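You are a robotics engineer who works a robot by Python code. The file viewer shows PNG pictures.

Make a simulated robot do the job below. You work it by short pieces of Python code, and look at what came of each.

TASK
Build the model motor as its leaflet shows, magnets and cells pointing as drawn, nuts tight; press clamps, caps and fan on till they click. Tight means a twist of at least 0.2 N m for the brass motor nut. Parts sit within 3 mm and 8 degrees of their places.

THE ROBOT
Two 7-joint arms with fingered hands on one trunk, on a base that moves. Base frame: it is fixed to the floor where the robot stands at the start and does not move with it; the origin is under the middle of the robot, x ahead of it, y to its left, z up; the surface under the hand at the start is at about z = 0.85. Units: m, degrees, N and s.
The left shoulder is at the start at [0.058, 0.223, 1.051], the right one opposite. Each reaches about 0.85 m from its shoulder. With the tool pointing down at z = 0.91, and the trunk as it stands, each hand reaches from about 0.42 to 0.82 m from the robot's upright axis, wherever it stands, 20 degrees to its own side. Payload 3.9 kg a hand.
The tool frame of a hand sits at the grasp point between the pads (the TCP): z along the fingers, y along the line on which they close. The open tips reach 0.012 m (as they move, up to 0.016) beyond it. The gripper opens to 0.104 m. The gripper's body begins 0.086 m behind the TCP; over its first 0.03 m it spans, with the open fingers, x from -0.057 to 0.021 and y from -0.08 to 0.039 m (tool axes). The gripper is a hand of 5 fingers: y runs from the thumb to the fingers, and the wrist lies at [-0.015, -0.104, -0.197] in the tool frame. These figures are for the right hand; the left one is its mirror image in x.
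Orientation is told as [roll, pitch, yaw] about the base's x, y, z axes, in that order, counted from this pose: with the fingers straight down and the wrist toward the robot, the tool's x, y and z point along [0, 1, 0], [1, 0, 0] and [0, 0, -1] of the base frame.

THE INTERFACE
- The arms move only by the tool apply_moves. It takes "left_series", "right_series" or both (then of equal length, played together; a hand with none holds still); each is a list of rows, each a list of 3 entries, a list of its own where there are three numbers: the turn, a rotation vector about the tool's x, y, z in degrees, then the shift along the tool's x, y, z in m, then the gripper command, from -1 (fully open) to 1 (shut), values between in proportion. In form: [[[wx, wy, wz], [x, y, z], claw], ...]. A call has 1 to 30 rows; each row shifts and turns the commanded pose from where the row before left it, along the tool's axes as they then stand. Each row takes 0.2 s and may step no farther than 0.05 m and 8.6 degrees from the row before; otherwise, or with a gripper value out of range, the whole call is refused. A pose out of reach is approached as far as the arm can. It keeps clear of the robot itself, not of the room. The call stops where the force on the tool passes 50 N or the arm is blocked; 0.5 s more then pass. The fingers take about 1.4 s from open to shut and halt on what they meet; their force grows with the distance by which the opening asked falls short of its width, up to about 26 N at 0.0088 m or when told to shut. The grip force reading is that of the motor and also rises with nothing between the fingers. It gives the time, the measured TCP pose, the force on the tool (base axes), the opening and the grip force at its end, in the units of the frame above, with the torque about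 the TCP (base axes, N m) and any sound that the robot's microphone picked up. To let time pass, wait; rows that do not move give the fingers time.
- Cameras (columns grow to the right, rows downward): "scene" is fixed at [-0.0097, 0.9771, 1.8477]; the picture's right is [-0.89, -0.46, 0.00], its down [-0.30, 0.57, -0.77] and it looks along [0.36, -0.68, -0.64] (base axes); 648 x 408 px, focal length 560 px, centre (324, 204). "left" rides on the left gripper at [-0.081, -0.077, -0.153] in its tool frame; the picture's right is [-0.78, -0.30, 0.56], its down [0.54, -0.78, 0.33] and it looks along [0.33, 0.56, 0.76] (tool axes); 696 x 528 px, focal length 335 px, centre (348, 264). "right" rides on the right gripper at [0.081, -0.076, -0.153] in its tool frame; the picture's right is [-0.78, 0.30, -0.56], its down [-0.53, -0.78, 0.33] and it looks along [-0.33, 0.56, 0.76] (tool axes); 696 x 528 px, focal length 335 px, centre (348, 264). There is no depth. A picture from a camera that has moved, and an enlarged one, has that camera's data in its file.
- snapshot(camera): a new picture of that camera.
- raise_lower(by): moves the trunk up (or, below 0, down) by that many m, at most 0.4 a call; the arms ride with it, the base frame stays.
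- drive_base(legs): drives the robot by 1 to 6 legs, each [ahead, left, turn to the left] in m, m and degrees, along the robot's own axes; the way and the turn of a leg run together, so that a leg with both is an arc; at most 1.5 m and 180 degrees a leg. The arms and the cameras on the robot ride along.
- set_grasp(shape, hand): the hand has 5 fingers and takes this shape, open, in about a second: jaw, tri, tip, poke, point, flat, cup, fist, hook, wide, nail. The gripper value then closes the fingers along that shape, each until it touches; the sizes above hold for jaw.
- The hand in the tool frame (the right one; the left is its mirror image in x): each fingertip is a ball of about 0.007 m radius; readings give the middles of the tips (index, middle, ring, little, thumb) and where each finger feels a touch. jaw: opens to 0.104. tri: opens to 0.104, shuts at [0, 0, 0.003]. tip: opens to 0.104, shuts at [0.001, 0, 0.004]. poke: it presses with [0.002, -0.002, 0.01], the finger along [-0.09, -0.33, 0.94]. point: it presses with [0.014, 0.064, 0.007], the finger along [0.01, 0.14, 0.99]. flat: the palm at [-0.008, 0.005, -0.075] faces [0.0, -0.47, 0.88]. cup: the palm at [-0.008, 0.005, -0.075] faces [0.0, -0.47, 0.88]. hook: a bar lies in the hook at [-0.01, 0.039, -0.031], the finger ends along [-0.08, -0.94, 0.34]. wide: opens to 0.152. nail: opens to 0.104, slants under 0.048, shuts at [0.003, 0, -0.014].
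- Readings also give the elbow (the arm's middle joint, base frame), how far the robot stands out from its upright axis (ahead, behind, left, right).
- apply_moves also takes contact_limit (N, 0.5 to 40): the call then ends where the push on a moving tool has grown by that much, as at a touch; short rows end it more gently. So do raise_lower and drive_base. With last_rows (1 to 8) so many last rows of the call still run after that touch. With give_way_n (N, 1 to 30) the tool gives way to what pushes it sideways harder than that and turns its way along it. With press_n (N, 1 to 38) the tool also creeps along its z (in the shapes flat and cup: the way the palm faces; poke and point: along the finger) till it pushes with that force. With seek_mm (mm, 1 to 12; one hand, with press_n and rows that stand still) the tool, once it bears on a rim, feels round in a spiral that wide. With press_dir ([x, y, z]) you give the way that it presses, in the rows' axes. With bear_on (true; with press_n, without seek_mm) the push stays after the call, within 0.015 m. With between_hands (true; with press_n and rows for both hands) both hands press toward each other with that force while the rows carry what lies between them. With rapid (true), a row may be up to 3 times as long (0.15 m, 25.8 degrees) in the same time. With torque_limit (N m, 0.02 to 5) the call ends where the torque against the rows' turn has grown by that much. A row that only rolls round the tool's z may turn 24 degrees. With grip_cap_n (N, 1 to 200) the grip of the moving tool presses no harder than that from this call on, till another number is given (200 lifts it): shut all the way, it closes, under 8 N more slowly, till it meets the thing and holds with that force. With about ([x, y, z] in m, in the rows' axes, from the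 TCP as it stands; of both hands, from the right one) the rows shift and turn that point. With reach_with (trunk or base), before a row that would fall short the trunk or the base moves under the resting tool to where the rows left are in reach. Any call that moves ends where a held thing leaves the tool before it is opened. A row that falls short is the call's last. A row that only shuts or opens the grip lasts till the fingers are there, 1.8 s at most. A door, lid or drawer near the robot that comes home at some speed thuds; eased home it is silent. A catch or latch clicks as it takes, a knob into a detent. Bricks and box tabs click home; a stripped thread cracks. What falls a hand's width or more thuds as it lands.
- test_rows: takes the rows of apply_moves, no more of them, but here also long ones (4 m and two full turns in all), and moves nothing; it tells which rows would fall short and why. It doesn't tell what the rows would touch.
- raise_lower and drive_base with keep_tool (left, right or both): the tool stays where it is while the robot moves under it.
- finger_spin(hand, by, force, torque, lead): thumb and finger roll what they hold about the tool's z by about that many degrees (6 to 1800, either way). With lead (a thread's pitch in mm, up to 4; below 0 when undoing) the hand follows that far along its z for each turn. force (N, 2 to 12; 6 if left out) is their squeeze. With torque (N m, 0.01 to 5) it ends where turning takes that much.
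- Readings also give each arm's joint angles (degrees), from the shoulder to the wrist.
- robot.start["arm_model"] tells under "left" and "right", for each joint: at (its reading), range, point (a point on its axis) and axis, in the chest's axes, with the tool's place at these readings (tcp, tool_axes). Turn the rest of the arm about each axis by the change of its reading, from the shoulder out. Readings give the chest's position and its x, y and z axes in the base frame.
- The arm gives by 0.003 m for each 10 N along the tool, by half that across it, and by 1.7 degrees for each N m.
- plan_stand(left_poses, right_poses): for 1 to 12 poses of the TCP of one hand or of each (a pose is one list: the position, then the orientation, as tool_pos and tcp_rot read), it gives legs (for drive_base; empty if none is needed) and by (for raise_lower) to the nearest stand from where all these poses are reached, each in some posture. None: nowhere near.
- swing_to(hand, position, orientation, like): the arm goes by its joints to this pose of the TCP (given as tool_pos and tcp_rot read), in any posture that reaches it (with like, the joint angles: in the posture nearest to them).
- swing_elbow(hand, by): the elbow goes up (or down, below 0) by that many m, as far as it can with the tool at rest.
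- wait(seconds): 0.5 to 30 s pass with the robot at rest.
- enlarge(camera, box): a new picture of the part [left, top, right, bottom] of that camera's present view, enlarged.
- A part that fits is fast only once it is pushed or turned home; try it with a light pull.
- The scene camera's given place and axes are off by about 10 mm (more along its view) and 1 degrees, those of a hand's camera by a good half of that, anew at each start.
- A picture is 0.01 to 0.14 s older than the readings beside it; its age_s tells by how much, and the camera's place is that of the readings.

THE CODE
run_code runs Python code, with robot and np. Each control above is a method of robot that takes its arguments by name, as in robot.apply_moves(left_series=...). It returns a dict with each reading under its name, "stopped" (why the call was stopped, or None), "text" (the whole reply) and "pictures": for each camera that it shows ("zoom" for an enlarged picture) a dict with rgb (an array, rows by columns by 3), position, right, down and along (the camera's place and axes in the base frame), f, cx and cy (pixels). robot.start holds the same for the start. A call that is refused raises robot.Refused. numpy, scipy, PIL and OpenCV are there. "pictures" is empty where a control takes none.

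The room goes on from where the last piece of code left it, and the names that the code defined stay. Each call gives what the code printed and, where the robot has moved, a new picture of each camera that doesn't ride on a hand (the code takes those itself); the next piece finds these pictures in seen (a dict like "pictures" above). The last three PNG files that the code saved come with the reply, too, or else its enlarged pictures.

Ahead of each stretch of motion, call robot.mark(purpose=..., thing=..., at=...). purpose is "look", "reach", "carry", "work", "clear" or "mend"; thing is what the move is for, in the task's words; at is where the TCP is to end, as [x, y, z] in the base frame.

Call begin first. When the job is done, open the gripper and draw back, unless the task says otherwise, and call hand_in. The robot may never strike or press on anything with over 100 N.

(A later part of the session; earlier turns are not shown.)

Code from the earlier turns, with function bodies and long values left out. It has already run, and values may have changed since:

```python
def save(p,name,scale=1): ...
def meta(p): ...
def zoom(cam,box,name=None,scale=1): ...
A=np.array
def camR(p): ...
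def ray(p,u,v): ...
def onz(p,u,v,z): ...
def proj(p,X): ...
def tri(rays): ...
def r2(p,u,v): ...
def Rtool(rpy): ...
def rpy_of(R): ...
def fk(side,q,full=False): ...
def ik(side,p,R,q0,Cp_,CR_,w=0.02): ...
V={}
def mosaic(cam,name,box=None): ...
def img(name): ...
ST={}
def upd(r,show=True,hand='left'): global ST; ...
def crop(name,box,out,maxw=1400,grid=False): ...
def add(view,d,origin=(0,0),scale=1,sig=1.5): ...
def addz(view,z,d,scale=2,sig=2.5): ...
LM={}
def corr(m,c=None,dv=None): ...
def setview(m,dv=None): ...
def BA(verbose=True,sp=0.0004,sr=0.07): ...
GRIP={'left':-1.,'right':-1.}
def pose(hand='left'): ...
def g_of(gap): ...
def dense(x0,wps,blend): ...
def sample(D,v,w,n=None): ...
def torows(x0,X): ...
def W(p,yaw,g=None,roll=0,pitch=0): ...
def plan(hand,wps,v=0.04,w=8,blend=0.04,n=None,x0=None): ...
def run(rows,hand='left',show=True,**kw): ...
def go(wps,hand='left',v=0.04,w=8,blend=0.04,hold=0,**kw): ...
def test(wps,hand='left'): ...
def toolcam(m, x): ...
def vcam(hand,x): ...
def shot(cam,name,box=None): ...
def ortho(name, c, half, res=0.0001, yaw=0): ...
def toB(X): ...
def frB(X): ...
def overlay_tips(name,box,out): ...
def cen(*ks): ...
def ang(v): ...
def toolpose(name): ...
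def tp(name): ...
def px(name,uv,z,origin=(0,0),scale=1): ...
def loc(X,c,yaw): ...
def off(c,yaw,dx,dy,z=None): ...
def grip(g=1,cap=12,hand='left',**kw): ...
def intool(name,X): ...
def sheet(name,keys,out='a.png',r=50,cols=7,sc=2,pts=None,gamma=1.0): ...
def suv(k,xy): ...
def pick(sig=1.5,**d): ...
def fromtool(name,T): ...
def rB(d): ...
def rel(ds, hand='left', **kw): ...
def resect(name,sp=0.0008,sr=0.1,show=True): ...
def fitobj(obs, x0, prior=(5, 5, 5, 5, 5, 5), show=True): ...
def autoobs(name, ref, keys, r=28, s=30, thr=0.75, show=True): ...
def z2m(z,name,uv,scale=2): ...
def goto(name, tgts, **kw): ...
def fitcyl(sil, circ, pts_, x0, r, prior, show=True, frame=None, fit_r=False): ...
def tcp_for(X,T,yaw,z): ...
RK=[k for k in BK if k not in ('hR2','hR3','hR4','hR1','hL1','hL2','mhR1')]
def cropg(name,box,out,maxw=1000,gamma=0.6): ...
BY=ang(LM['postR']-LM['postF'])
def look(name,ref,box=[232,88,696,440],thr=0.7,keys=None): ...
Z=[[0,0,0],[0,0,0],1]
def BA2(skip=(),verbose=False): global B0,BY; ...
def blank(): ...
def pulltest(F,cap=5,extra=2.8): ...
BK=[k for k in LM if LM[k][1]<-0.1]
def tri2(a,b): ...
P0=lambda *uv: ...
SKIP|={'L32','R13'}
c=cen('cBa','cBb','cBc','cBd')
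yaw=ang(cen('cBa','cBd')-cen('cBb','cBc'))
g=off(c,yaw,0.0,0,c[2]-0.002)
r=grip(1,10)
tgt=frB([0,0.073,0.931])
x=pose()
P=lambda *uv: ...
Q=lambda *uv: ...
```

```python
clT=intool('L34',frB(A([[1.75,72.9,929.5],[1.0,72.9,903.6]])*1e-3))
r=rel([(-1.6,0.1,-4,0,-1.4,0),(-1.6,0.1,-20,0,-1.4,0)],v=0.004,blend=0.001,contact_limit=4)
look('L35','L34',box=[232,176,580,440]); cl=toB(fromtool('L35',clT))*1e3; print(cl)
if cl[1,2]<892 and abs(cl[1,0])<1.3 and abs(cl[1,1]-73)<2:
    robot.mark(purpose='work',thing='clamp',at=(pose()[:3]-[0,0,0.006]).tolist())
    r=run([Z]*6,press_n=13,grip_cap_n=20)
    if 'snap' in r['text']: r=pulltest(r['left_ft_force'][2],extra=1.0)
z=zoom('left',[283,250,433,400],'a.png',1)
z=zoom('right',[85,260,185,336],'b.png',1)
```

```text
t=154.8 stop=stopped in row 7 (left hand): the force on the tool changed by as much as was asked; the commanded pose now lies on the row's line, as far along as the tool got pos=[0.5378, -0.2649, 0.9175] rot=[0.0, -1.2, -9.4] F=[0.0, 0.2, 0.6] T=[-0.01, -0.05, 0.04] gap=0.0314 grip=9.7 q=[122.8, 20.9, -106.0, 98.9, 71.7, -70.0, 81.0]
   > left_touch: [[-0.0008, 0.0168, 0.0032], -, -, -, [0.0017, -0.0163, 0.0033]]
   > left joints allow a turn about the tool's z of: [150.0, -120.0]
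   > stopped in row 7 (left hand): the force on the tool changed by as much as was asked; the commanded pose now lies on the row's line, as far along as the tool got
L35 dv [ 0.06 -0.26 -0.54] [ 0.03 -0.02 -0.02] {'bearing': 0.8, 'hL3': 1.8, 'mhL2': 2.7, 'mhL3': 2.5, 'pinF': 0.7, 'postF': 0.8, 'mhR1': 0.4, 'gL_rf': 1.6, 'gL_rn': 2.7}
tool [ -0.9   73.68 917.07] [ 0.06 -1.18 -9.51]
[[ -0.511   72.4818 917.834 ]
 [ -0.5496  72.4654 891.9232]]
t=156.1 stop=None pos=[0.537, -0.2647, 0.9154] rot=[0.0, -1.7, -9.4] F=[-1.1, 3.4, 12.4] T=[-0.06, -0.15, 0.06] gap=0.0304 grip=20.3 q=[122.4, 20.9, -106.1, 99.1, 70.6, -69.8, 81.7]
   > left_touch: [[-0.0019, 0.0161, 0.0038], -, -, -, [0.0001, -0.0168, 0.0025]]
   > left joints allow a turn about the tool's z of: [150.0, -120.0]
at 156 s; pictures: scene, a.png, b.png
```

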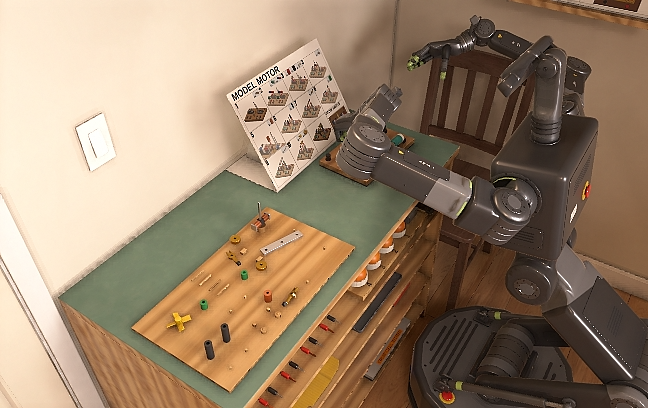

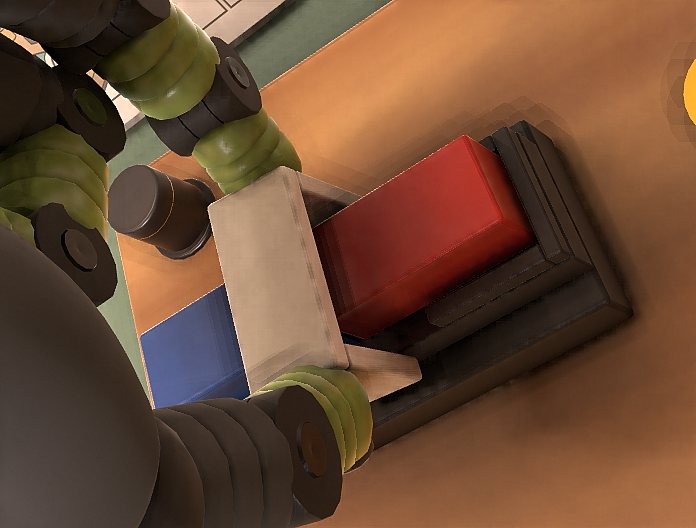

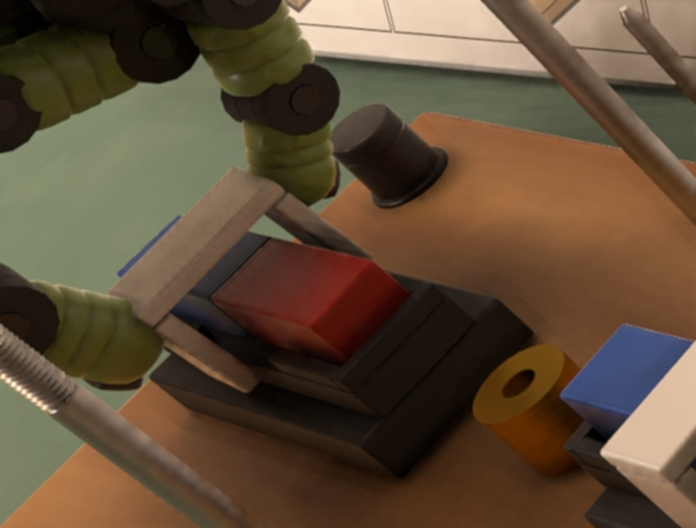

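```python
robot.mark(purpose='mend',thing='clamp',at=(pose()[:3]+[0.001,0,0.003]).tolist())
rel([(0.6,0,8.5,0,0.3,0)],v=0.004,hold=1,grip_cap_n=12)
look('L36','L34',box=[232,176,580,440]); shot('right','R15',[0,264,232,440]); autoobs('R15','R14',BK,thr=0.8,show=False); resect('R15')
cropg('L36',[1850,1700,2400,2250],'a.png',1100,0.7)
cropg('R15',[550,1650,900,2000],'b.png',1050,0.65)
```

```text
t=157.6 stop=None pos=[0.5382, -0.2669, 0.9174] rot=[0.0, -1.2, -9.3] F=[0.0, 1.1, 1.1] T=[0.04, 0.01, 0.0] gap=0.0296 grip=12.2 q=[122.5, 20.8, -105.7, 98.7, 71.5, -70.4, 81.0]
   > left_touch: [[-0.0006, 0.0175, 0.0033], -, -, -, [-0.0027, -0.0156, 0.0028]]
   > left joints allow a turn about the tool's z of: [150.0, -110.0]
L36 dv [-0.08 -0.15  1.25] [ 0.04 -0.07 -0.09] {'bearing': 1.0, 'hL3': 2.2, 'mhL2': 2.7, 'mhL3': 2.9, 'pinF': 1.3, 'postF': 0.8, 'mhR1': 1.3, 'gL_rf': 0.9, 'gL_rn': 3.2}
tool [ -0.6   73.37 917.02] [ 0.04 -1.17 -9.27]
R15 dv [-0.82  0.78  0.55] [0.14 0.07 0.02] {'bFL': 0.6, 'bearing': 0.7, 'hL4': 1.5, 'mhL2': 0.7, 'pinF': 1.3, 'mhR2': 1.5, 'mhR4': 0.2, 'gL_rn': 1.6}
a.png origin [1850, 1700] scale 2.0
b.png origin [550, 1650] scale 3.0
at 158 s; pictures: scene, a.png, b.png
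```

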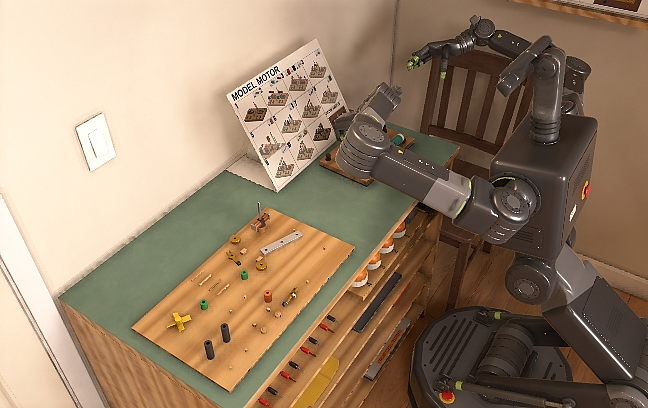

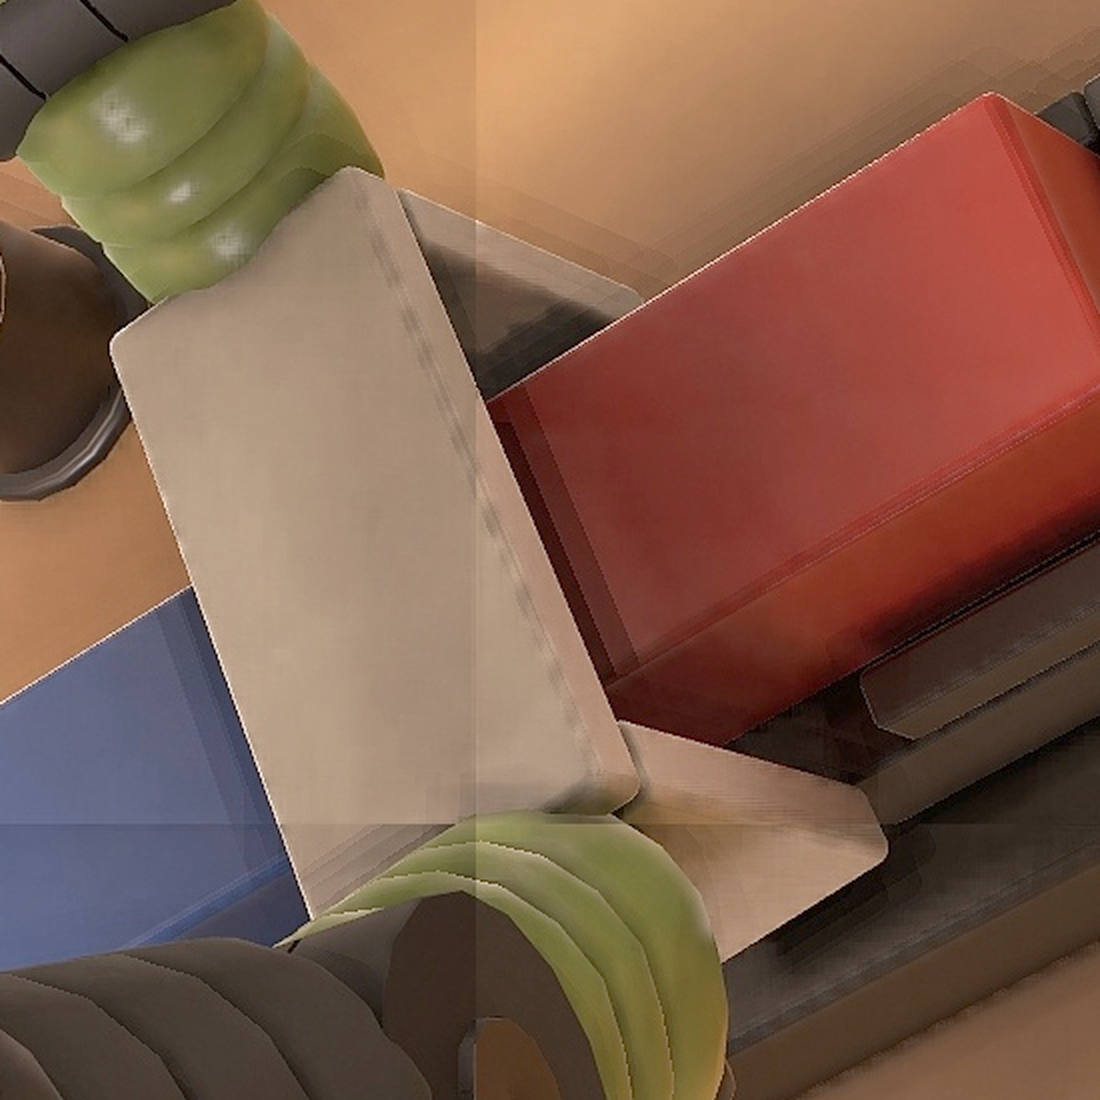

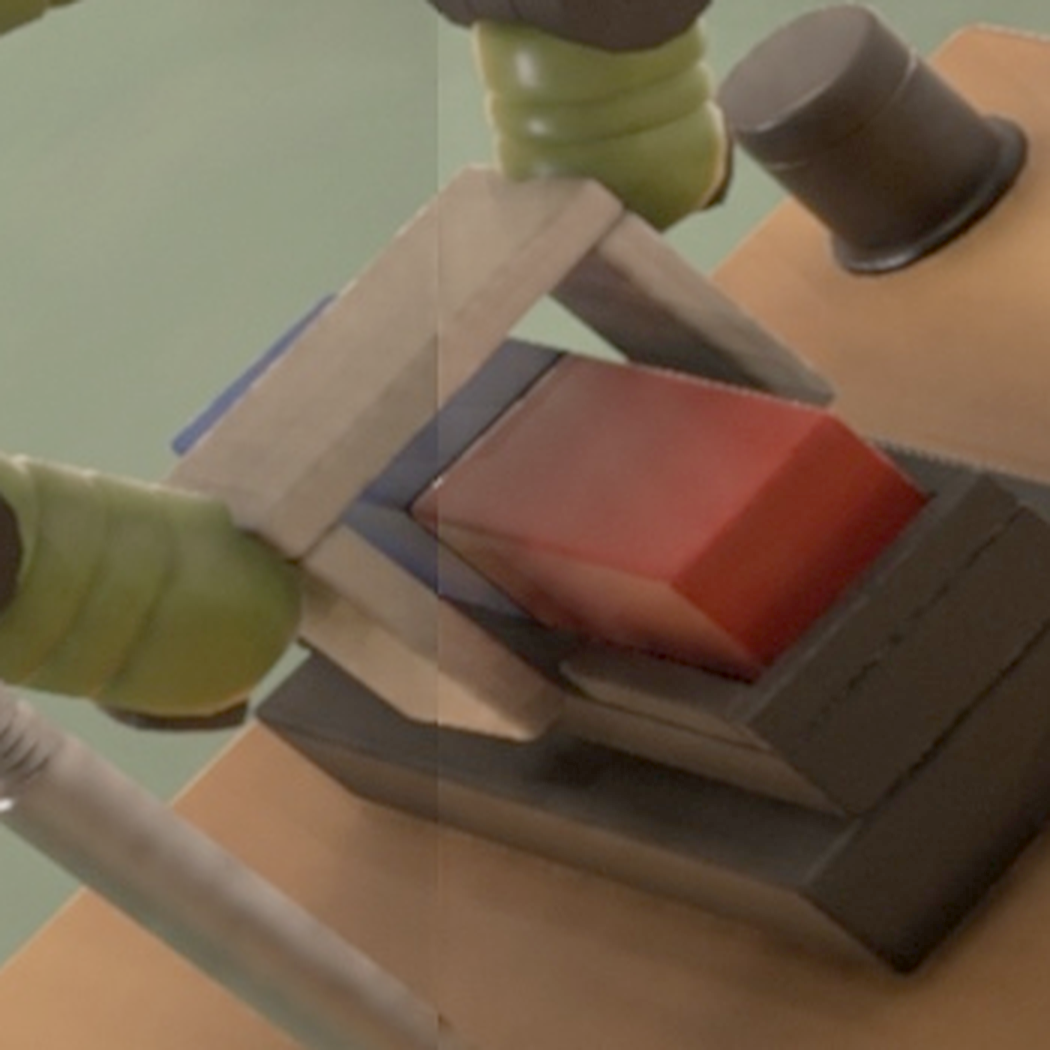

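```python
SKIP|={'L35','L36','R15'}
P=lambda *uv:A([1850,1700])+A(uv)/2; Q=lambda *uv:A([550,1650])+A(uv)/3
for nm,a,b in [('top fl',(108,340),(468,166)),('top fr',(350,165),(591,178)),('top nr',(592,778),(265,527)),('f out',(636,292),(836,395)),('n in',(863,788),(568,701)),('n out',(890,855),(535,742))]:
    print(nm,tri2(('L36',P(*a)),('R15',Q(*b))))
blank()
```

```text
top fl (array([ 14.93,  79.96, 919.2 ]), 0.13)
top fr (array([ 16.04,  64.55, 919.16]), 0.03)
top nr (array([-16.02,  62.92, 917.98]), 0.01)
f out (array([ 16.39,  64.58, 893.43]), 0.22)
n in (array([-12.37,  62.54, 892.51]), 0.1)
n out (array([-15.81,  62.59, 892.1 ]), 0.17)
at 158 s; pictures: z.png
```

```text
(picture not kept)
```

```python
r=rel([(0.5,1.3,1.5,0,0.8,-3.3),(0.5,1.3,-7,0,0.8,-3.3)],v=0.002,w=2,blend=0.0005,contact_limit=4)
look('L37','L34',box=[232,176,580,440]); shot('right','R16',[0,264,232,440]); autoobs('R16','R14',BK,thr=0.8,show=False); resect('R16')
cropg('L37',[1850,1700,2400,2250],'a.png',825,0.7)
cropg('R16',[550,1650,900,2000],'b.png',700,0.65)
```

```text
t=159.5 stop=None pos=[0.538, -0.2649, 0.9117] rot=[0.2, -0.3, -12.6] F=[-0.3, -0.2, 3.0] T=[-0.01, 0.0, 0.02] gap=0.0285 grip=11.9 q=[121.3, 21.7, -105.4, 98.4, 71.9, -68.4, 76.9]
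   > left_touch: [[-0.0013, 0.0169, 0.004], -, -, -, [0.0005, -0.0166, 0.0033]]
   > left joints allow a turn about the tool's z of: [140.0, -120.0]
   > heard: snap
L37 dv [-0.55  0.49  1.05] [ 0.05 -0.06 -0.1 ] {'bearing': 0.8, 'hL3': 2.1, 'mhL2': 2.5, 'mhL3': 3.9, 'pinF': 1.0, 'postF': 0.5, 'mhR1': 1.3, 'gL_rf': 0.2, 'gL_rn': 2.1}
tool [ -0.    74.48 910.48] [  0.19  -0.26 -12.58]
R16 dv [-0.86  0.77  0.56] [0.15 0.07 0.03] {'bFL': 0.6, 'bearing': 0.5, 'hL4': 1.5, 'mhL2': 0.7, 'pinF': 1.0, 'mhR2': 1.5, 'mhR4': 0.2, 'gL_rn': 2.0}
a.png origin [1850, 1700] scale 1.5
b.png origin [550, 1650] scale 2.0
at 159 s; pictures: scene, a.png, b.png
```

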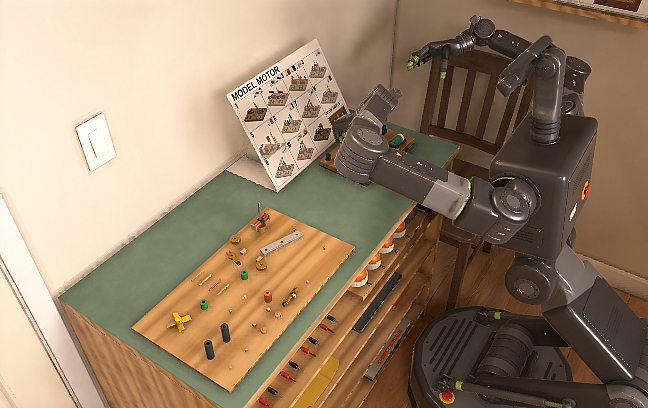

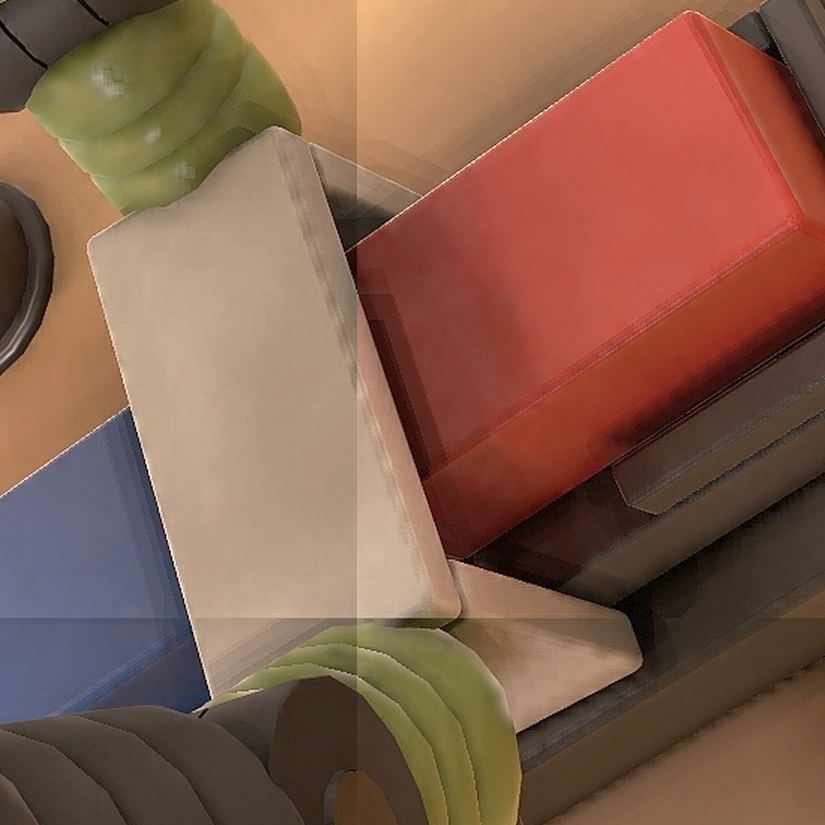

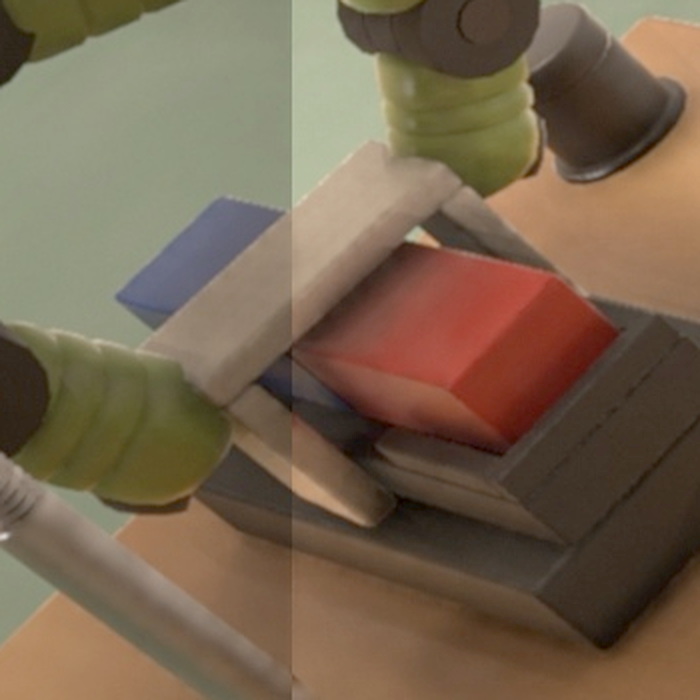

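```python
SKIP|={'L37','R16'}
robot.mark(purpose='work',thing='clamp',at=(pose()[:3]-[0,0,0.001]).tolist())
r=run([Z]*3,press_n=9,grip_cap_n=14)
r=pulltest(r['left_ft_force'][2],extra=1.8)
def triw(*obs):
    X,e=tri([ray(V[v],o_[0]+uv[0],o_[1]+uv[1]) for v,o_,uv in obs]); return X,np.round(A(e)*1e3,2)
o0=(2500,500); o2_=(1700,1100); oR=(0,500); o1=(1600,1200)
pa=triw(('L0',o0,(586,191)),('L2',o2_,(422,288)),('R0',oR,(1274,541))); pb=triw(('L0',o0,(625,240)),('L2',o2_,(460,357)),('R0',oR,(1218,596)))
pc=triw(('L0',o0,(337,343)),('L2',o2_,(191,488)),('R0',oR,(1026,341))); pd=triw(('L0',o0,(369,391)),('L2',o2_,(226,554)),('R0',oR,(960,391)))
pe=triw(('L0',o0,(635,287)),('L2',o2_,(502,397)),('R0',oR,(1204,631)))
for p in (pa,pb,pc,pd,pe): print(p)
print(LM['rotor_top'],ang(pc[0]+pd[0]-pa[0]-pb[0])-90,np.linalg.norm(pc[0]+pd[0]-pa[0]-pb[0])/2)
z=zoom('right',[85,260,245,381],'b.png',1.5)
```

```text
t=160.4 stop=None pos=[0.5384, -0.2659, 0.9077] rot=[0.1, -0.4, -12.7] F=[0.6, -1.4, 7.6] T=[0.03, 0.04, 0.01] gap=0.0295 grip=13.6 q=[121.1, 21.8, -105.5, 98.5, 71.4, -68.2, 77.1]
   > left_touch: [[0.0004, 0.016, 0.0033], -, -, -, [-0.0001, -0.0162, 0.003]]
   > left joints allow a turn about the tool's z of: [140.0, -120.0]
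t=161.8 stop=None pos=[0.538, -0.2648, 0.9116] rot=[0.2, -0.2, -12.6] F=[-0.8, -1.7, -1.9] T=[-0.02, -0.03, -0.04] gap=0.0279 grip=5.7 q=[121.3, 21.9, -105.2, 98.5, 71.9, -68.6, 76.8]
   > left_touch: [[-0.0008, 0.0169, 0.0042], -, -, -, [-0.0003, -0.0165, 0.0025]]
   > left joints allow a turn about the tool's z of: [140.0, -120.0]
(array([0.6196, 0.0752, 0.8955]), array([0.17, 0.23, 0.37]))
(array([0.6009, 0.0771, 0.8965]), array([0.15, 0.49, 0.58]))
(array([0.6257, 0.1318, 0.8959]), array([0.02, 0.14, 0.15]))
(array([0.6079, 0.1332, 0.8962]), array([0.43, 0.35, 0.67]))
(array([0.601 , 0.0777, 0.8813]), array([0.2 , 1.36, 1.28]))
[0.6136 0.1042 0.9524] -6.615962570854734 0.056669002485263374
at 162 s; pictures: scene, b.png
```

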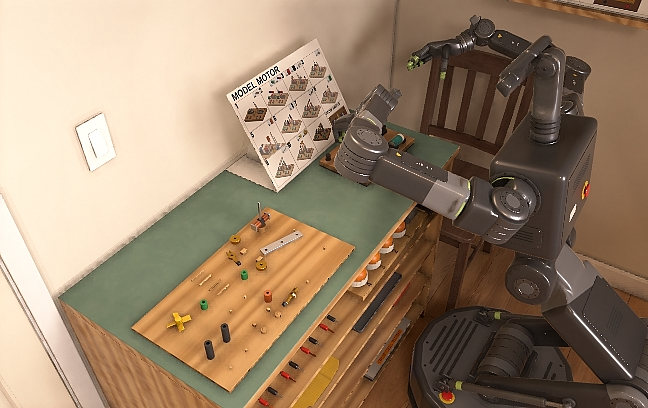

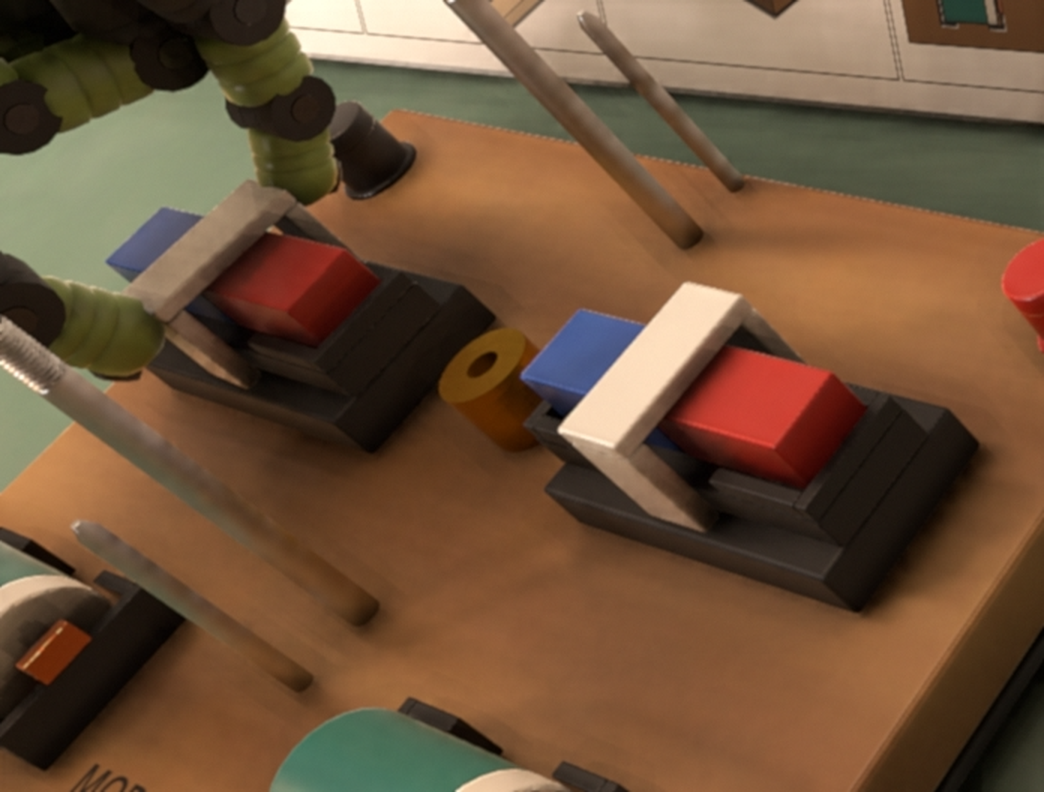

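```python
c=LM['rotor_top']; yaw=-6.4; x=pose()
robot.mark(purpose='clear',thing='clamp',at=[x[0],x[1],0.98])
grip(g_of(0.044),10)
robot.mark(purpose='reach',thing='rotor',at=[c[0],c[1],0.943])
go([W([x[0],x[1],0.99],x[5]),W([c[0]-0.01,c[1]-0.03,1.0],yaw,g_of(0.022)),W([c[0],c[1],0.966],yaw)],blend=0.05,v=0.04,hold=1)
print(ST['left_fingertips'])
shot('left','L38',[232,88,696,528]); print(tp('L38'))
crop('L38',[1400,1300,3480,3168],'a.png',1300)
```

```text
t=163.4 stop=None pos=[0.5381, -0.2644, 0.9121] rot=[0.2, -0.2, -12.6] F=[0.7, 0.6, 0.2] T=[0.03, -0.03, 0.0] gap=0.0435 grip=0.2 q=[121.3, 21.9, -105.1, 98.4, 72.0, -68.6, 76.7]
   > left joints allow a turn about the tool's z of: [140.0, -120.0]
t=167.3 stop=None pos=[0.614, 0.1041, 0.9649] rot=[-0.3, -0.2, -6.6] F=[-0.3, 0.6, 1.1] T=[0.0, 0.0, -0.03] gap=0.023 grip=0.0 q=[126.5, 63.9, -104.7, 87.4, 85.9, -65.2, 25.3]
   > left joints allow a turn about the tool's z of: [90.0, -130.0]
[[-0.0005, 0.0178, 0.0037], [0.0086, -0.0037, -0.0473], [0.0248, -0.0075, -0.0559], [0.0356, -0.0076, -0.0617], [0.0006, -0.0182, 0.0028]]
[ 0.6145  0.1042  0.9623 -0.1788 -0.1979 -6.6603]
a.png origin [1400, 1300] scale 0.625
at 167 s; pictures: scene, a.png
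```

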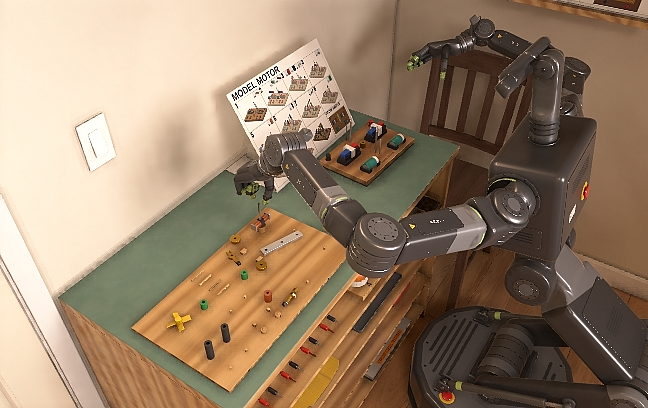

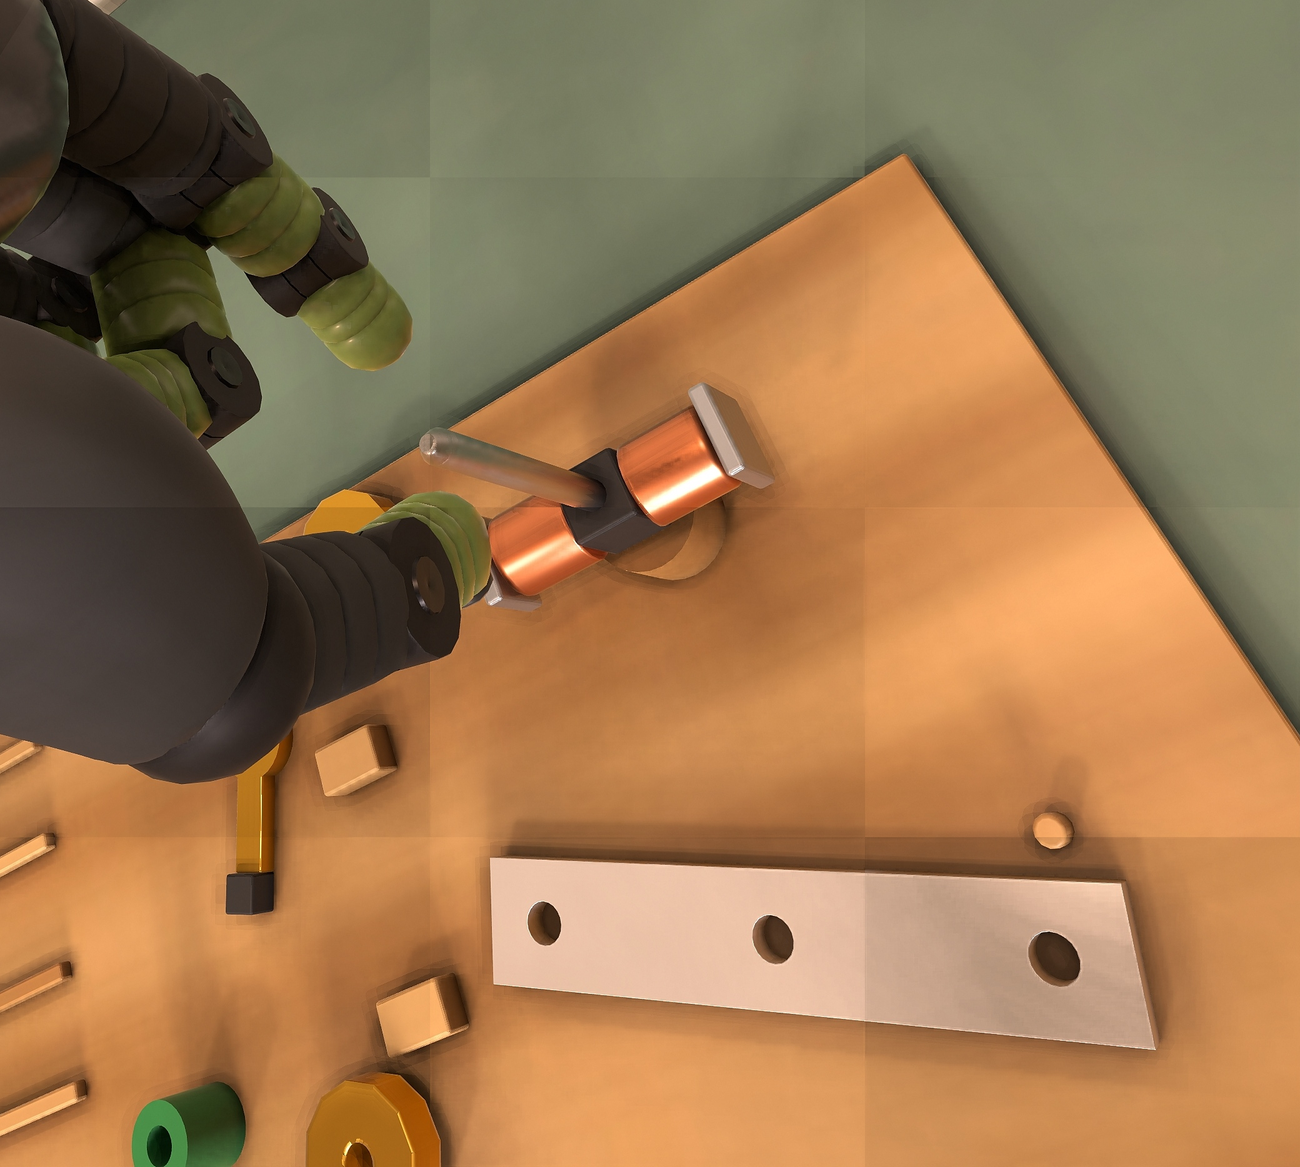

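```python
add('L38',dict(rotor_top=(428,443),pL=(544,923),pM=(773,939),pR=(1054,958),pc1=(491,857),pc2=(1124,882),pc3=(1156,1049),pc4=(493,984),trayBR=(904,154),pegA=(1052,830)),(1400,1300),0.625,sig=2.5)
BA2(SKIP); resect('L38'); c=LM['rotor_top']; print(c,tp('L38'))
g=off(c,yaw,-0.0003,0,c[2]-0.009)
goto('L38',[W([g[0],g[1],0.955],yaw),W(g,yaw)],v=0.008,blend=0.003,hold=1)
PK=['pL','pM','pR','pc1','pc2','pc3','pc4','trayBR','pegA']
shot('left','L39',[232,176,580,528]); autoobs('L39','L38',PK,r=50,s=45,thr=0.65,show=False); resect('L39'); print(intool('L39',c)*1e3)
crop('L39',[1700,1500,2700,2400],'a.png',1000)
```

```text
B0 [ 0.5265 -0.3372  0.9635] -9.552939510864695 cal [ 5.0716 -2.1976  2.376  -1.5347  0.7186 -1.8809]
L38 dv [-0.66  0.21  1.16] [ 0.02  0.04 -0.01] {'rotor_top': 1.1, 'pL': 0.1, 'pM': 0.4, 'pR': 1.7, 'pc1': 1.5, 'pc2': 2.4, 'pc3': 1.5, 'pc4': 0.8, 'trayBR': 1.8, 'pegA': 1.7}
[0.6136 0.1042 0.9522] [ 0.6138  0.1045  0.9634 -0.1627 -0.1547 -6.672 ]
t=168.5 stop=None pos=[0.6141, 0.104, 0.9436] rot=[0.3, 0.2, -6.1] F=[0.3, 0.8, -0.7] T=[0.02, 0.03, 0.0] gap=0.023 grip=0.1 q=[124.5, 64.4, -105.3, 88.6, 84.0, -63.6, 27.0]
   > left joints allow a turn about the tool's z of: [90.0, -140.0]
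L39 dv [-0.15 -0.68 -0.36] [-0.06  0.01 -0.03] {'pL': 0.2, 'pM': 0.8, 'pR': 1.8, 'pc1': 1.3, 'pc2': 2.9, 'pc3': 1.6, 'pc4': 1.1, 'trayBR': 1.6, 'pegA': 2.1}
[-1.244  -0.2525 -9.3208]
a.png origin [1700, 1500] scale 1.0
at 168 s; pictures: scene, a.png
```

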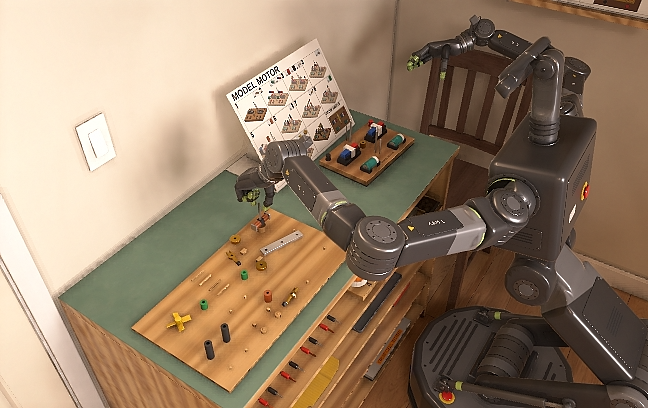

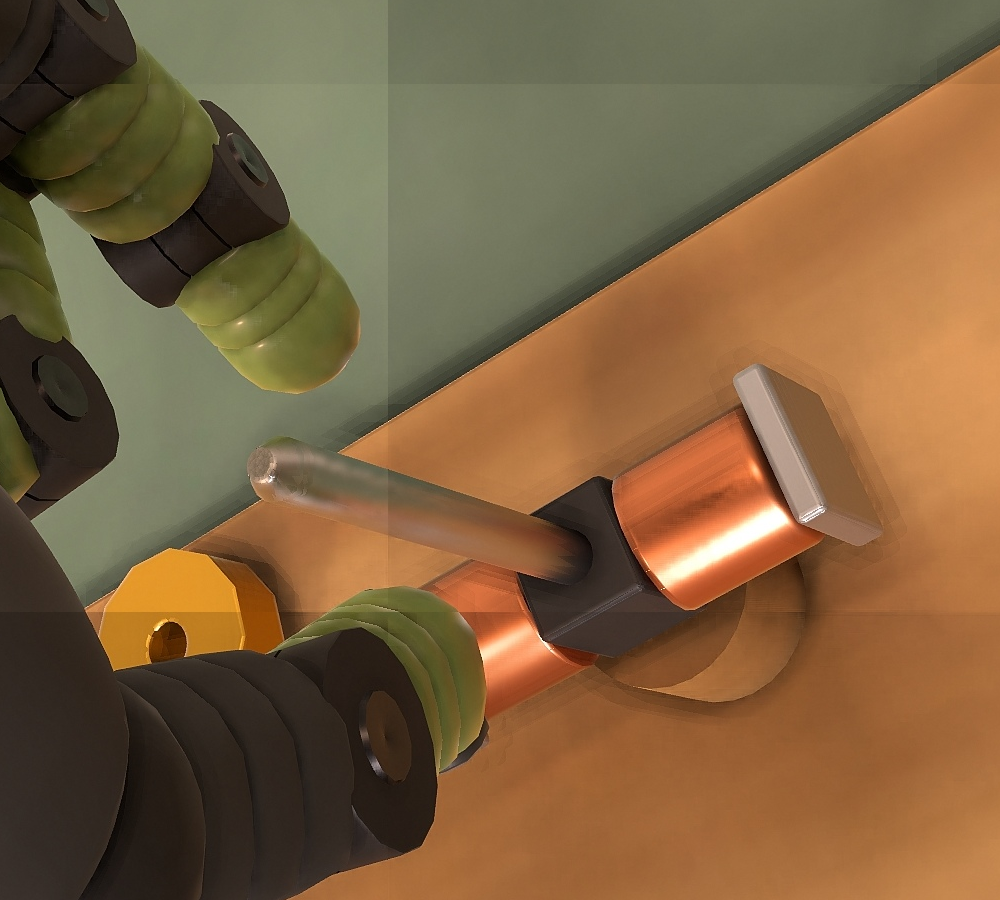

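```python
SKIP|={'L39'}
r=grip(1,12); print(r['left_fingertips'])
crop
z=zoom('left',[283,250,450,377],'a.png',1.3)
```

```text
t=170.2 stop=None pos=[0.6138, 0.1038, 0.944] rot=[0.3, 0.2, -6.1] F=[0.0, 0.0, 1.1] T=[0.0, 0.02, 0.0] gap=0.0031 grip=0.2 q=[124.5, 64.4, -105.2, 88.7, 84.0, -63.6, 27.0]
   > left joints allow a turn about the tool's z of: [90.0, -140.0]
[[-0.0016, 0.0018, 0.0036], [0.0097, -0.004, -0.0535], [0.0258, -0.0068, -0.0606], [0.0361, -0.0083, -0.067], [0.0003, -0.0062, 0.002]]
at 170 s; pictures: scene, a.png
```

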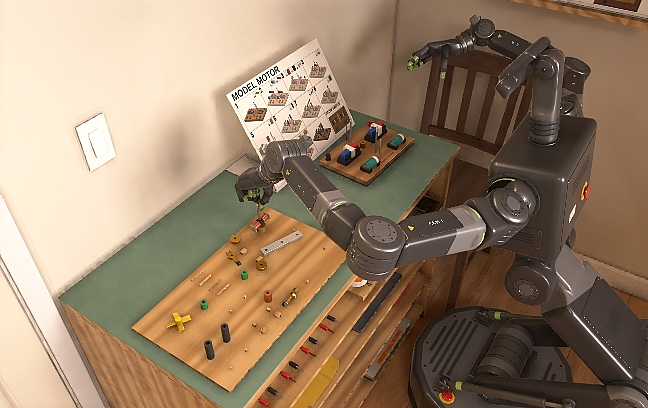

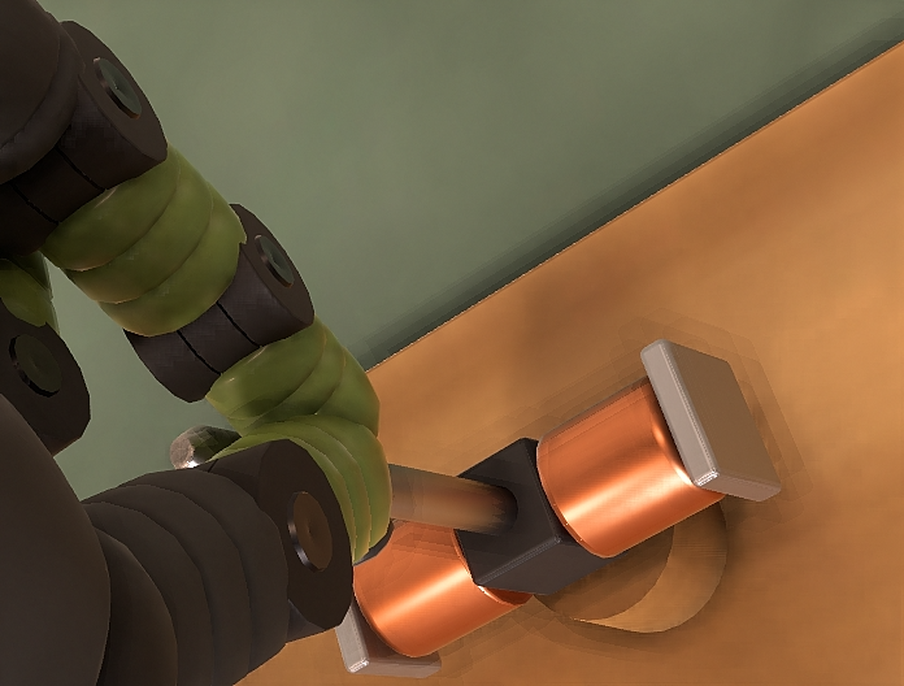

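```python
shot('left','L40',[232,176,580,528]); autoobs('L40','L38',PK,r=50,s=45,thr=0.65,show=False); resect('L40')
shot('scene','S2',[216,136,324,272])
crop('L40',[1800,1700,2700,2300],'a.png',1350)
crop('S2',[1380,1080,1760,1460],'b.png',1140)
```

```text
L40 dv [-0.01 -0.71 -0.47] [-0.06  0.   -0.03] {'pL': 0.2, 'pM': 0.7, 'pR': 2.0, 'pc1': 1.3, 'pc2': 2.8, 'pc3': 1.6, 'pc4': 1.2, 'trayBR': 1.6, 'pegA': 2.0}
a.png origin [1800, 1700] scale 1.5
b.png origin [1380, 1080] scale 3.0
at 170 s; pictures: a.png, b.png
```

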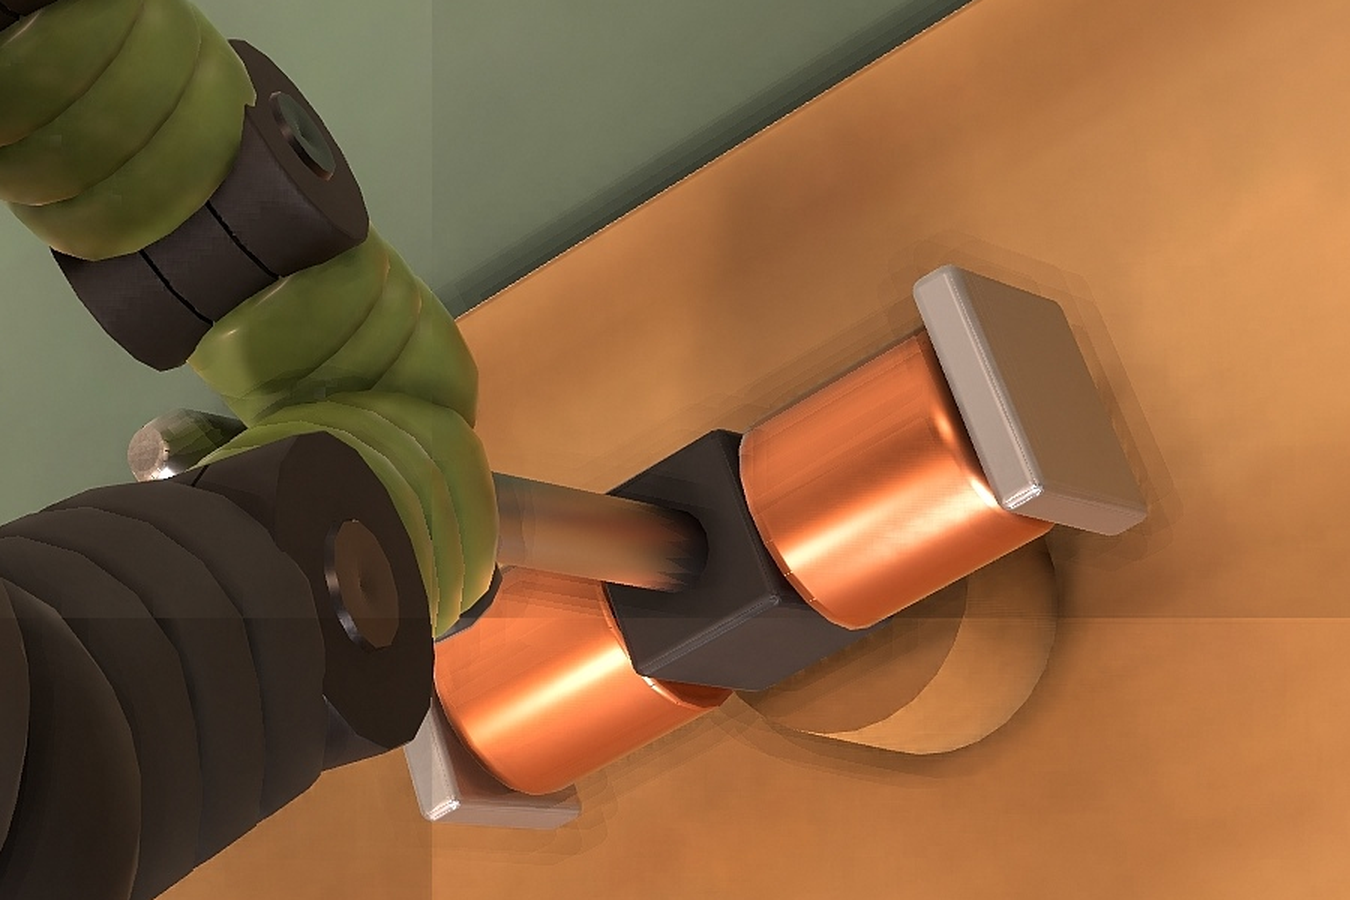

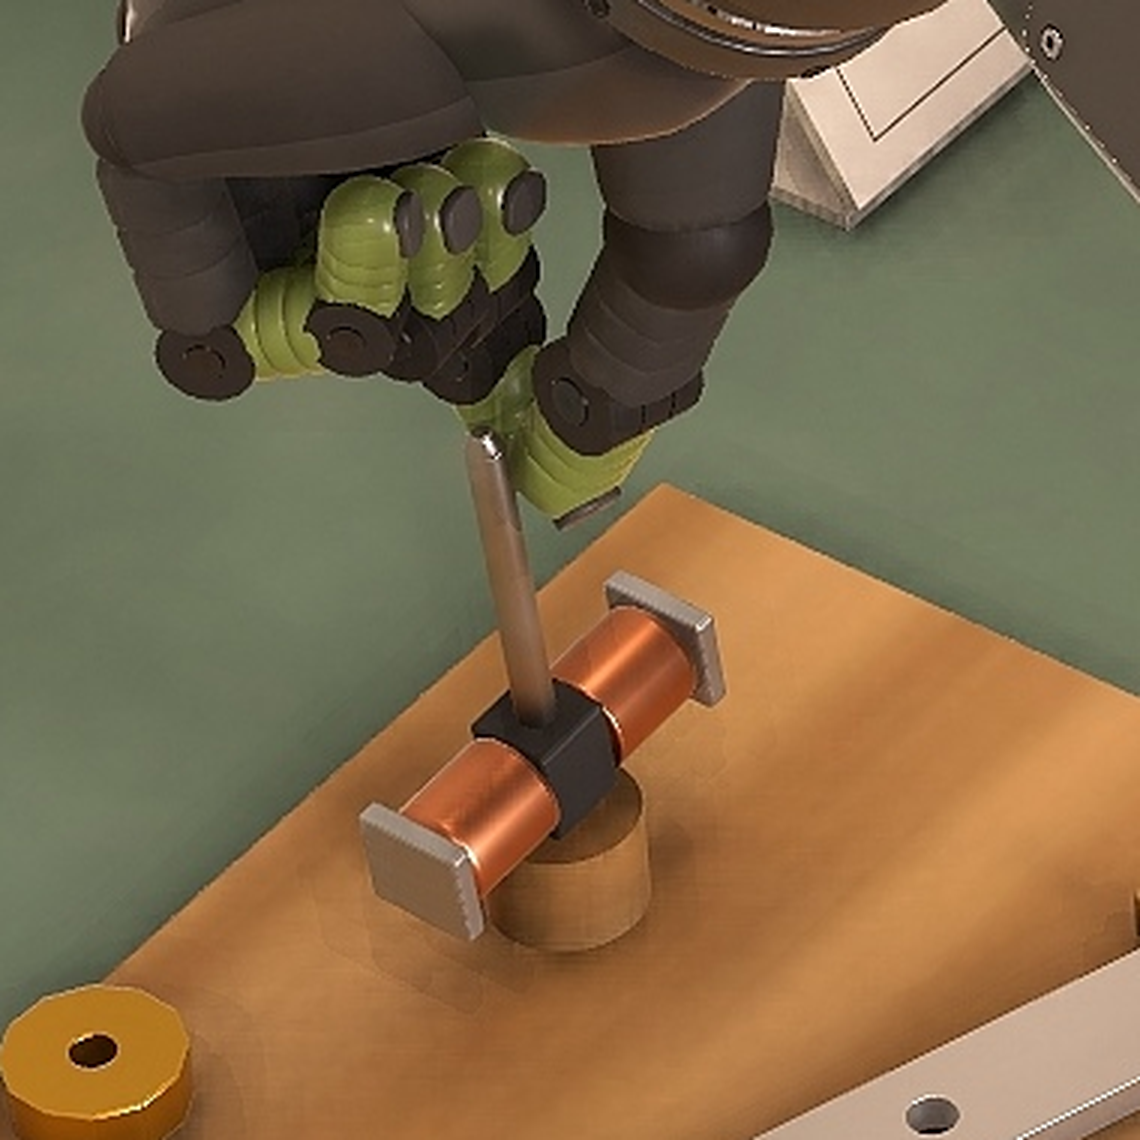

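```python
SKIP|={'L40'}
robot.mark(purpose='mend',thing='rotor',at=(pose()[:3]+[0,0,0.035]).tolist())
grip(g_of(0.022),10)
rel([(0,0,38,0,0,0,g_of(0.05))],v=0.02)
r=upd(robot.set_grasp(shape='tri',hand='left')); GRIP['left']=-1
shot('left','L41',[232,176,580,528]); autoobs('L41','L38',PK,r=50,s=45,thr=0.65,show=False); resect('L41')
shot('scene','S3',[216,136,324,272])
crop('L41',[2000,1800,2900,2400],'a.png',1350)
crop('S3',[1380,1080,1760,1460],'b.png',1140)
```

```text
t=171.0 stop=None pos=[0.614, 0.1041, 0.9439] rot=[0.3, 0.2, -6.1] F=[0.2, 0.2, -0.1] T=[0.02, -0.02, 0.02] gap=0.0192 grip=0.0 q=[124.5, 64.4, -105.2, 88.6, 84.0, -63.6, 27.0]
   > left joints allow a turn about the tool's z of: [90.0, -140.0]
t=171.9 stop=None pos=[0.6151, 0.1021, 0.9824] rot=[0.4, 0.2, -6.2] F=[-0.2, 0.5, 0.4] T=[-0.02, -0.01, 0.01] gap=0.0451 grip=0.1 q=[125.1, 62.3, -103.4, 85.4, 85.8, -66.8, 25.1]
   > left joints allow a turn about the tool's z of: [90.0, -130.0]
t=172.8 stop=None pos=[0.615, 0.1023, 0.9828] rot=[0.3, 0.4, -6.1] F=[0.4, -0.2, 0.6] T=[-0.02, -0.01, 0.0] gap=0.0939 grip=0.0 q=[125.2, 62.3, -103.4, 85.4, 85.8, -66.8, 25.2]
L41 dv [ 0.14 -0.31 -0.31] [-0.03 -0.01 -0.  ] {'pM': 0.6, 'pR': 1.6, 'pc2': 2.5, 'pc3': 1.5, 'trayBR': 0.7, 'pegA': 1.4}
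a.png origin [2000, 1800] scale 1.5
b.png origin [1380, 1080] scale 3.0
at 173 s; pictures: scene, a.png, b.png
```

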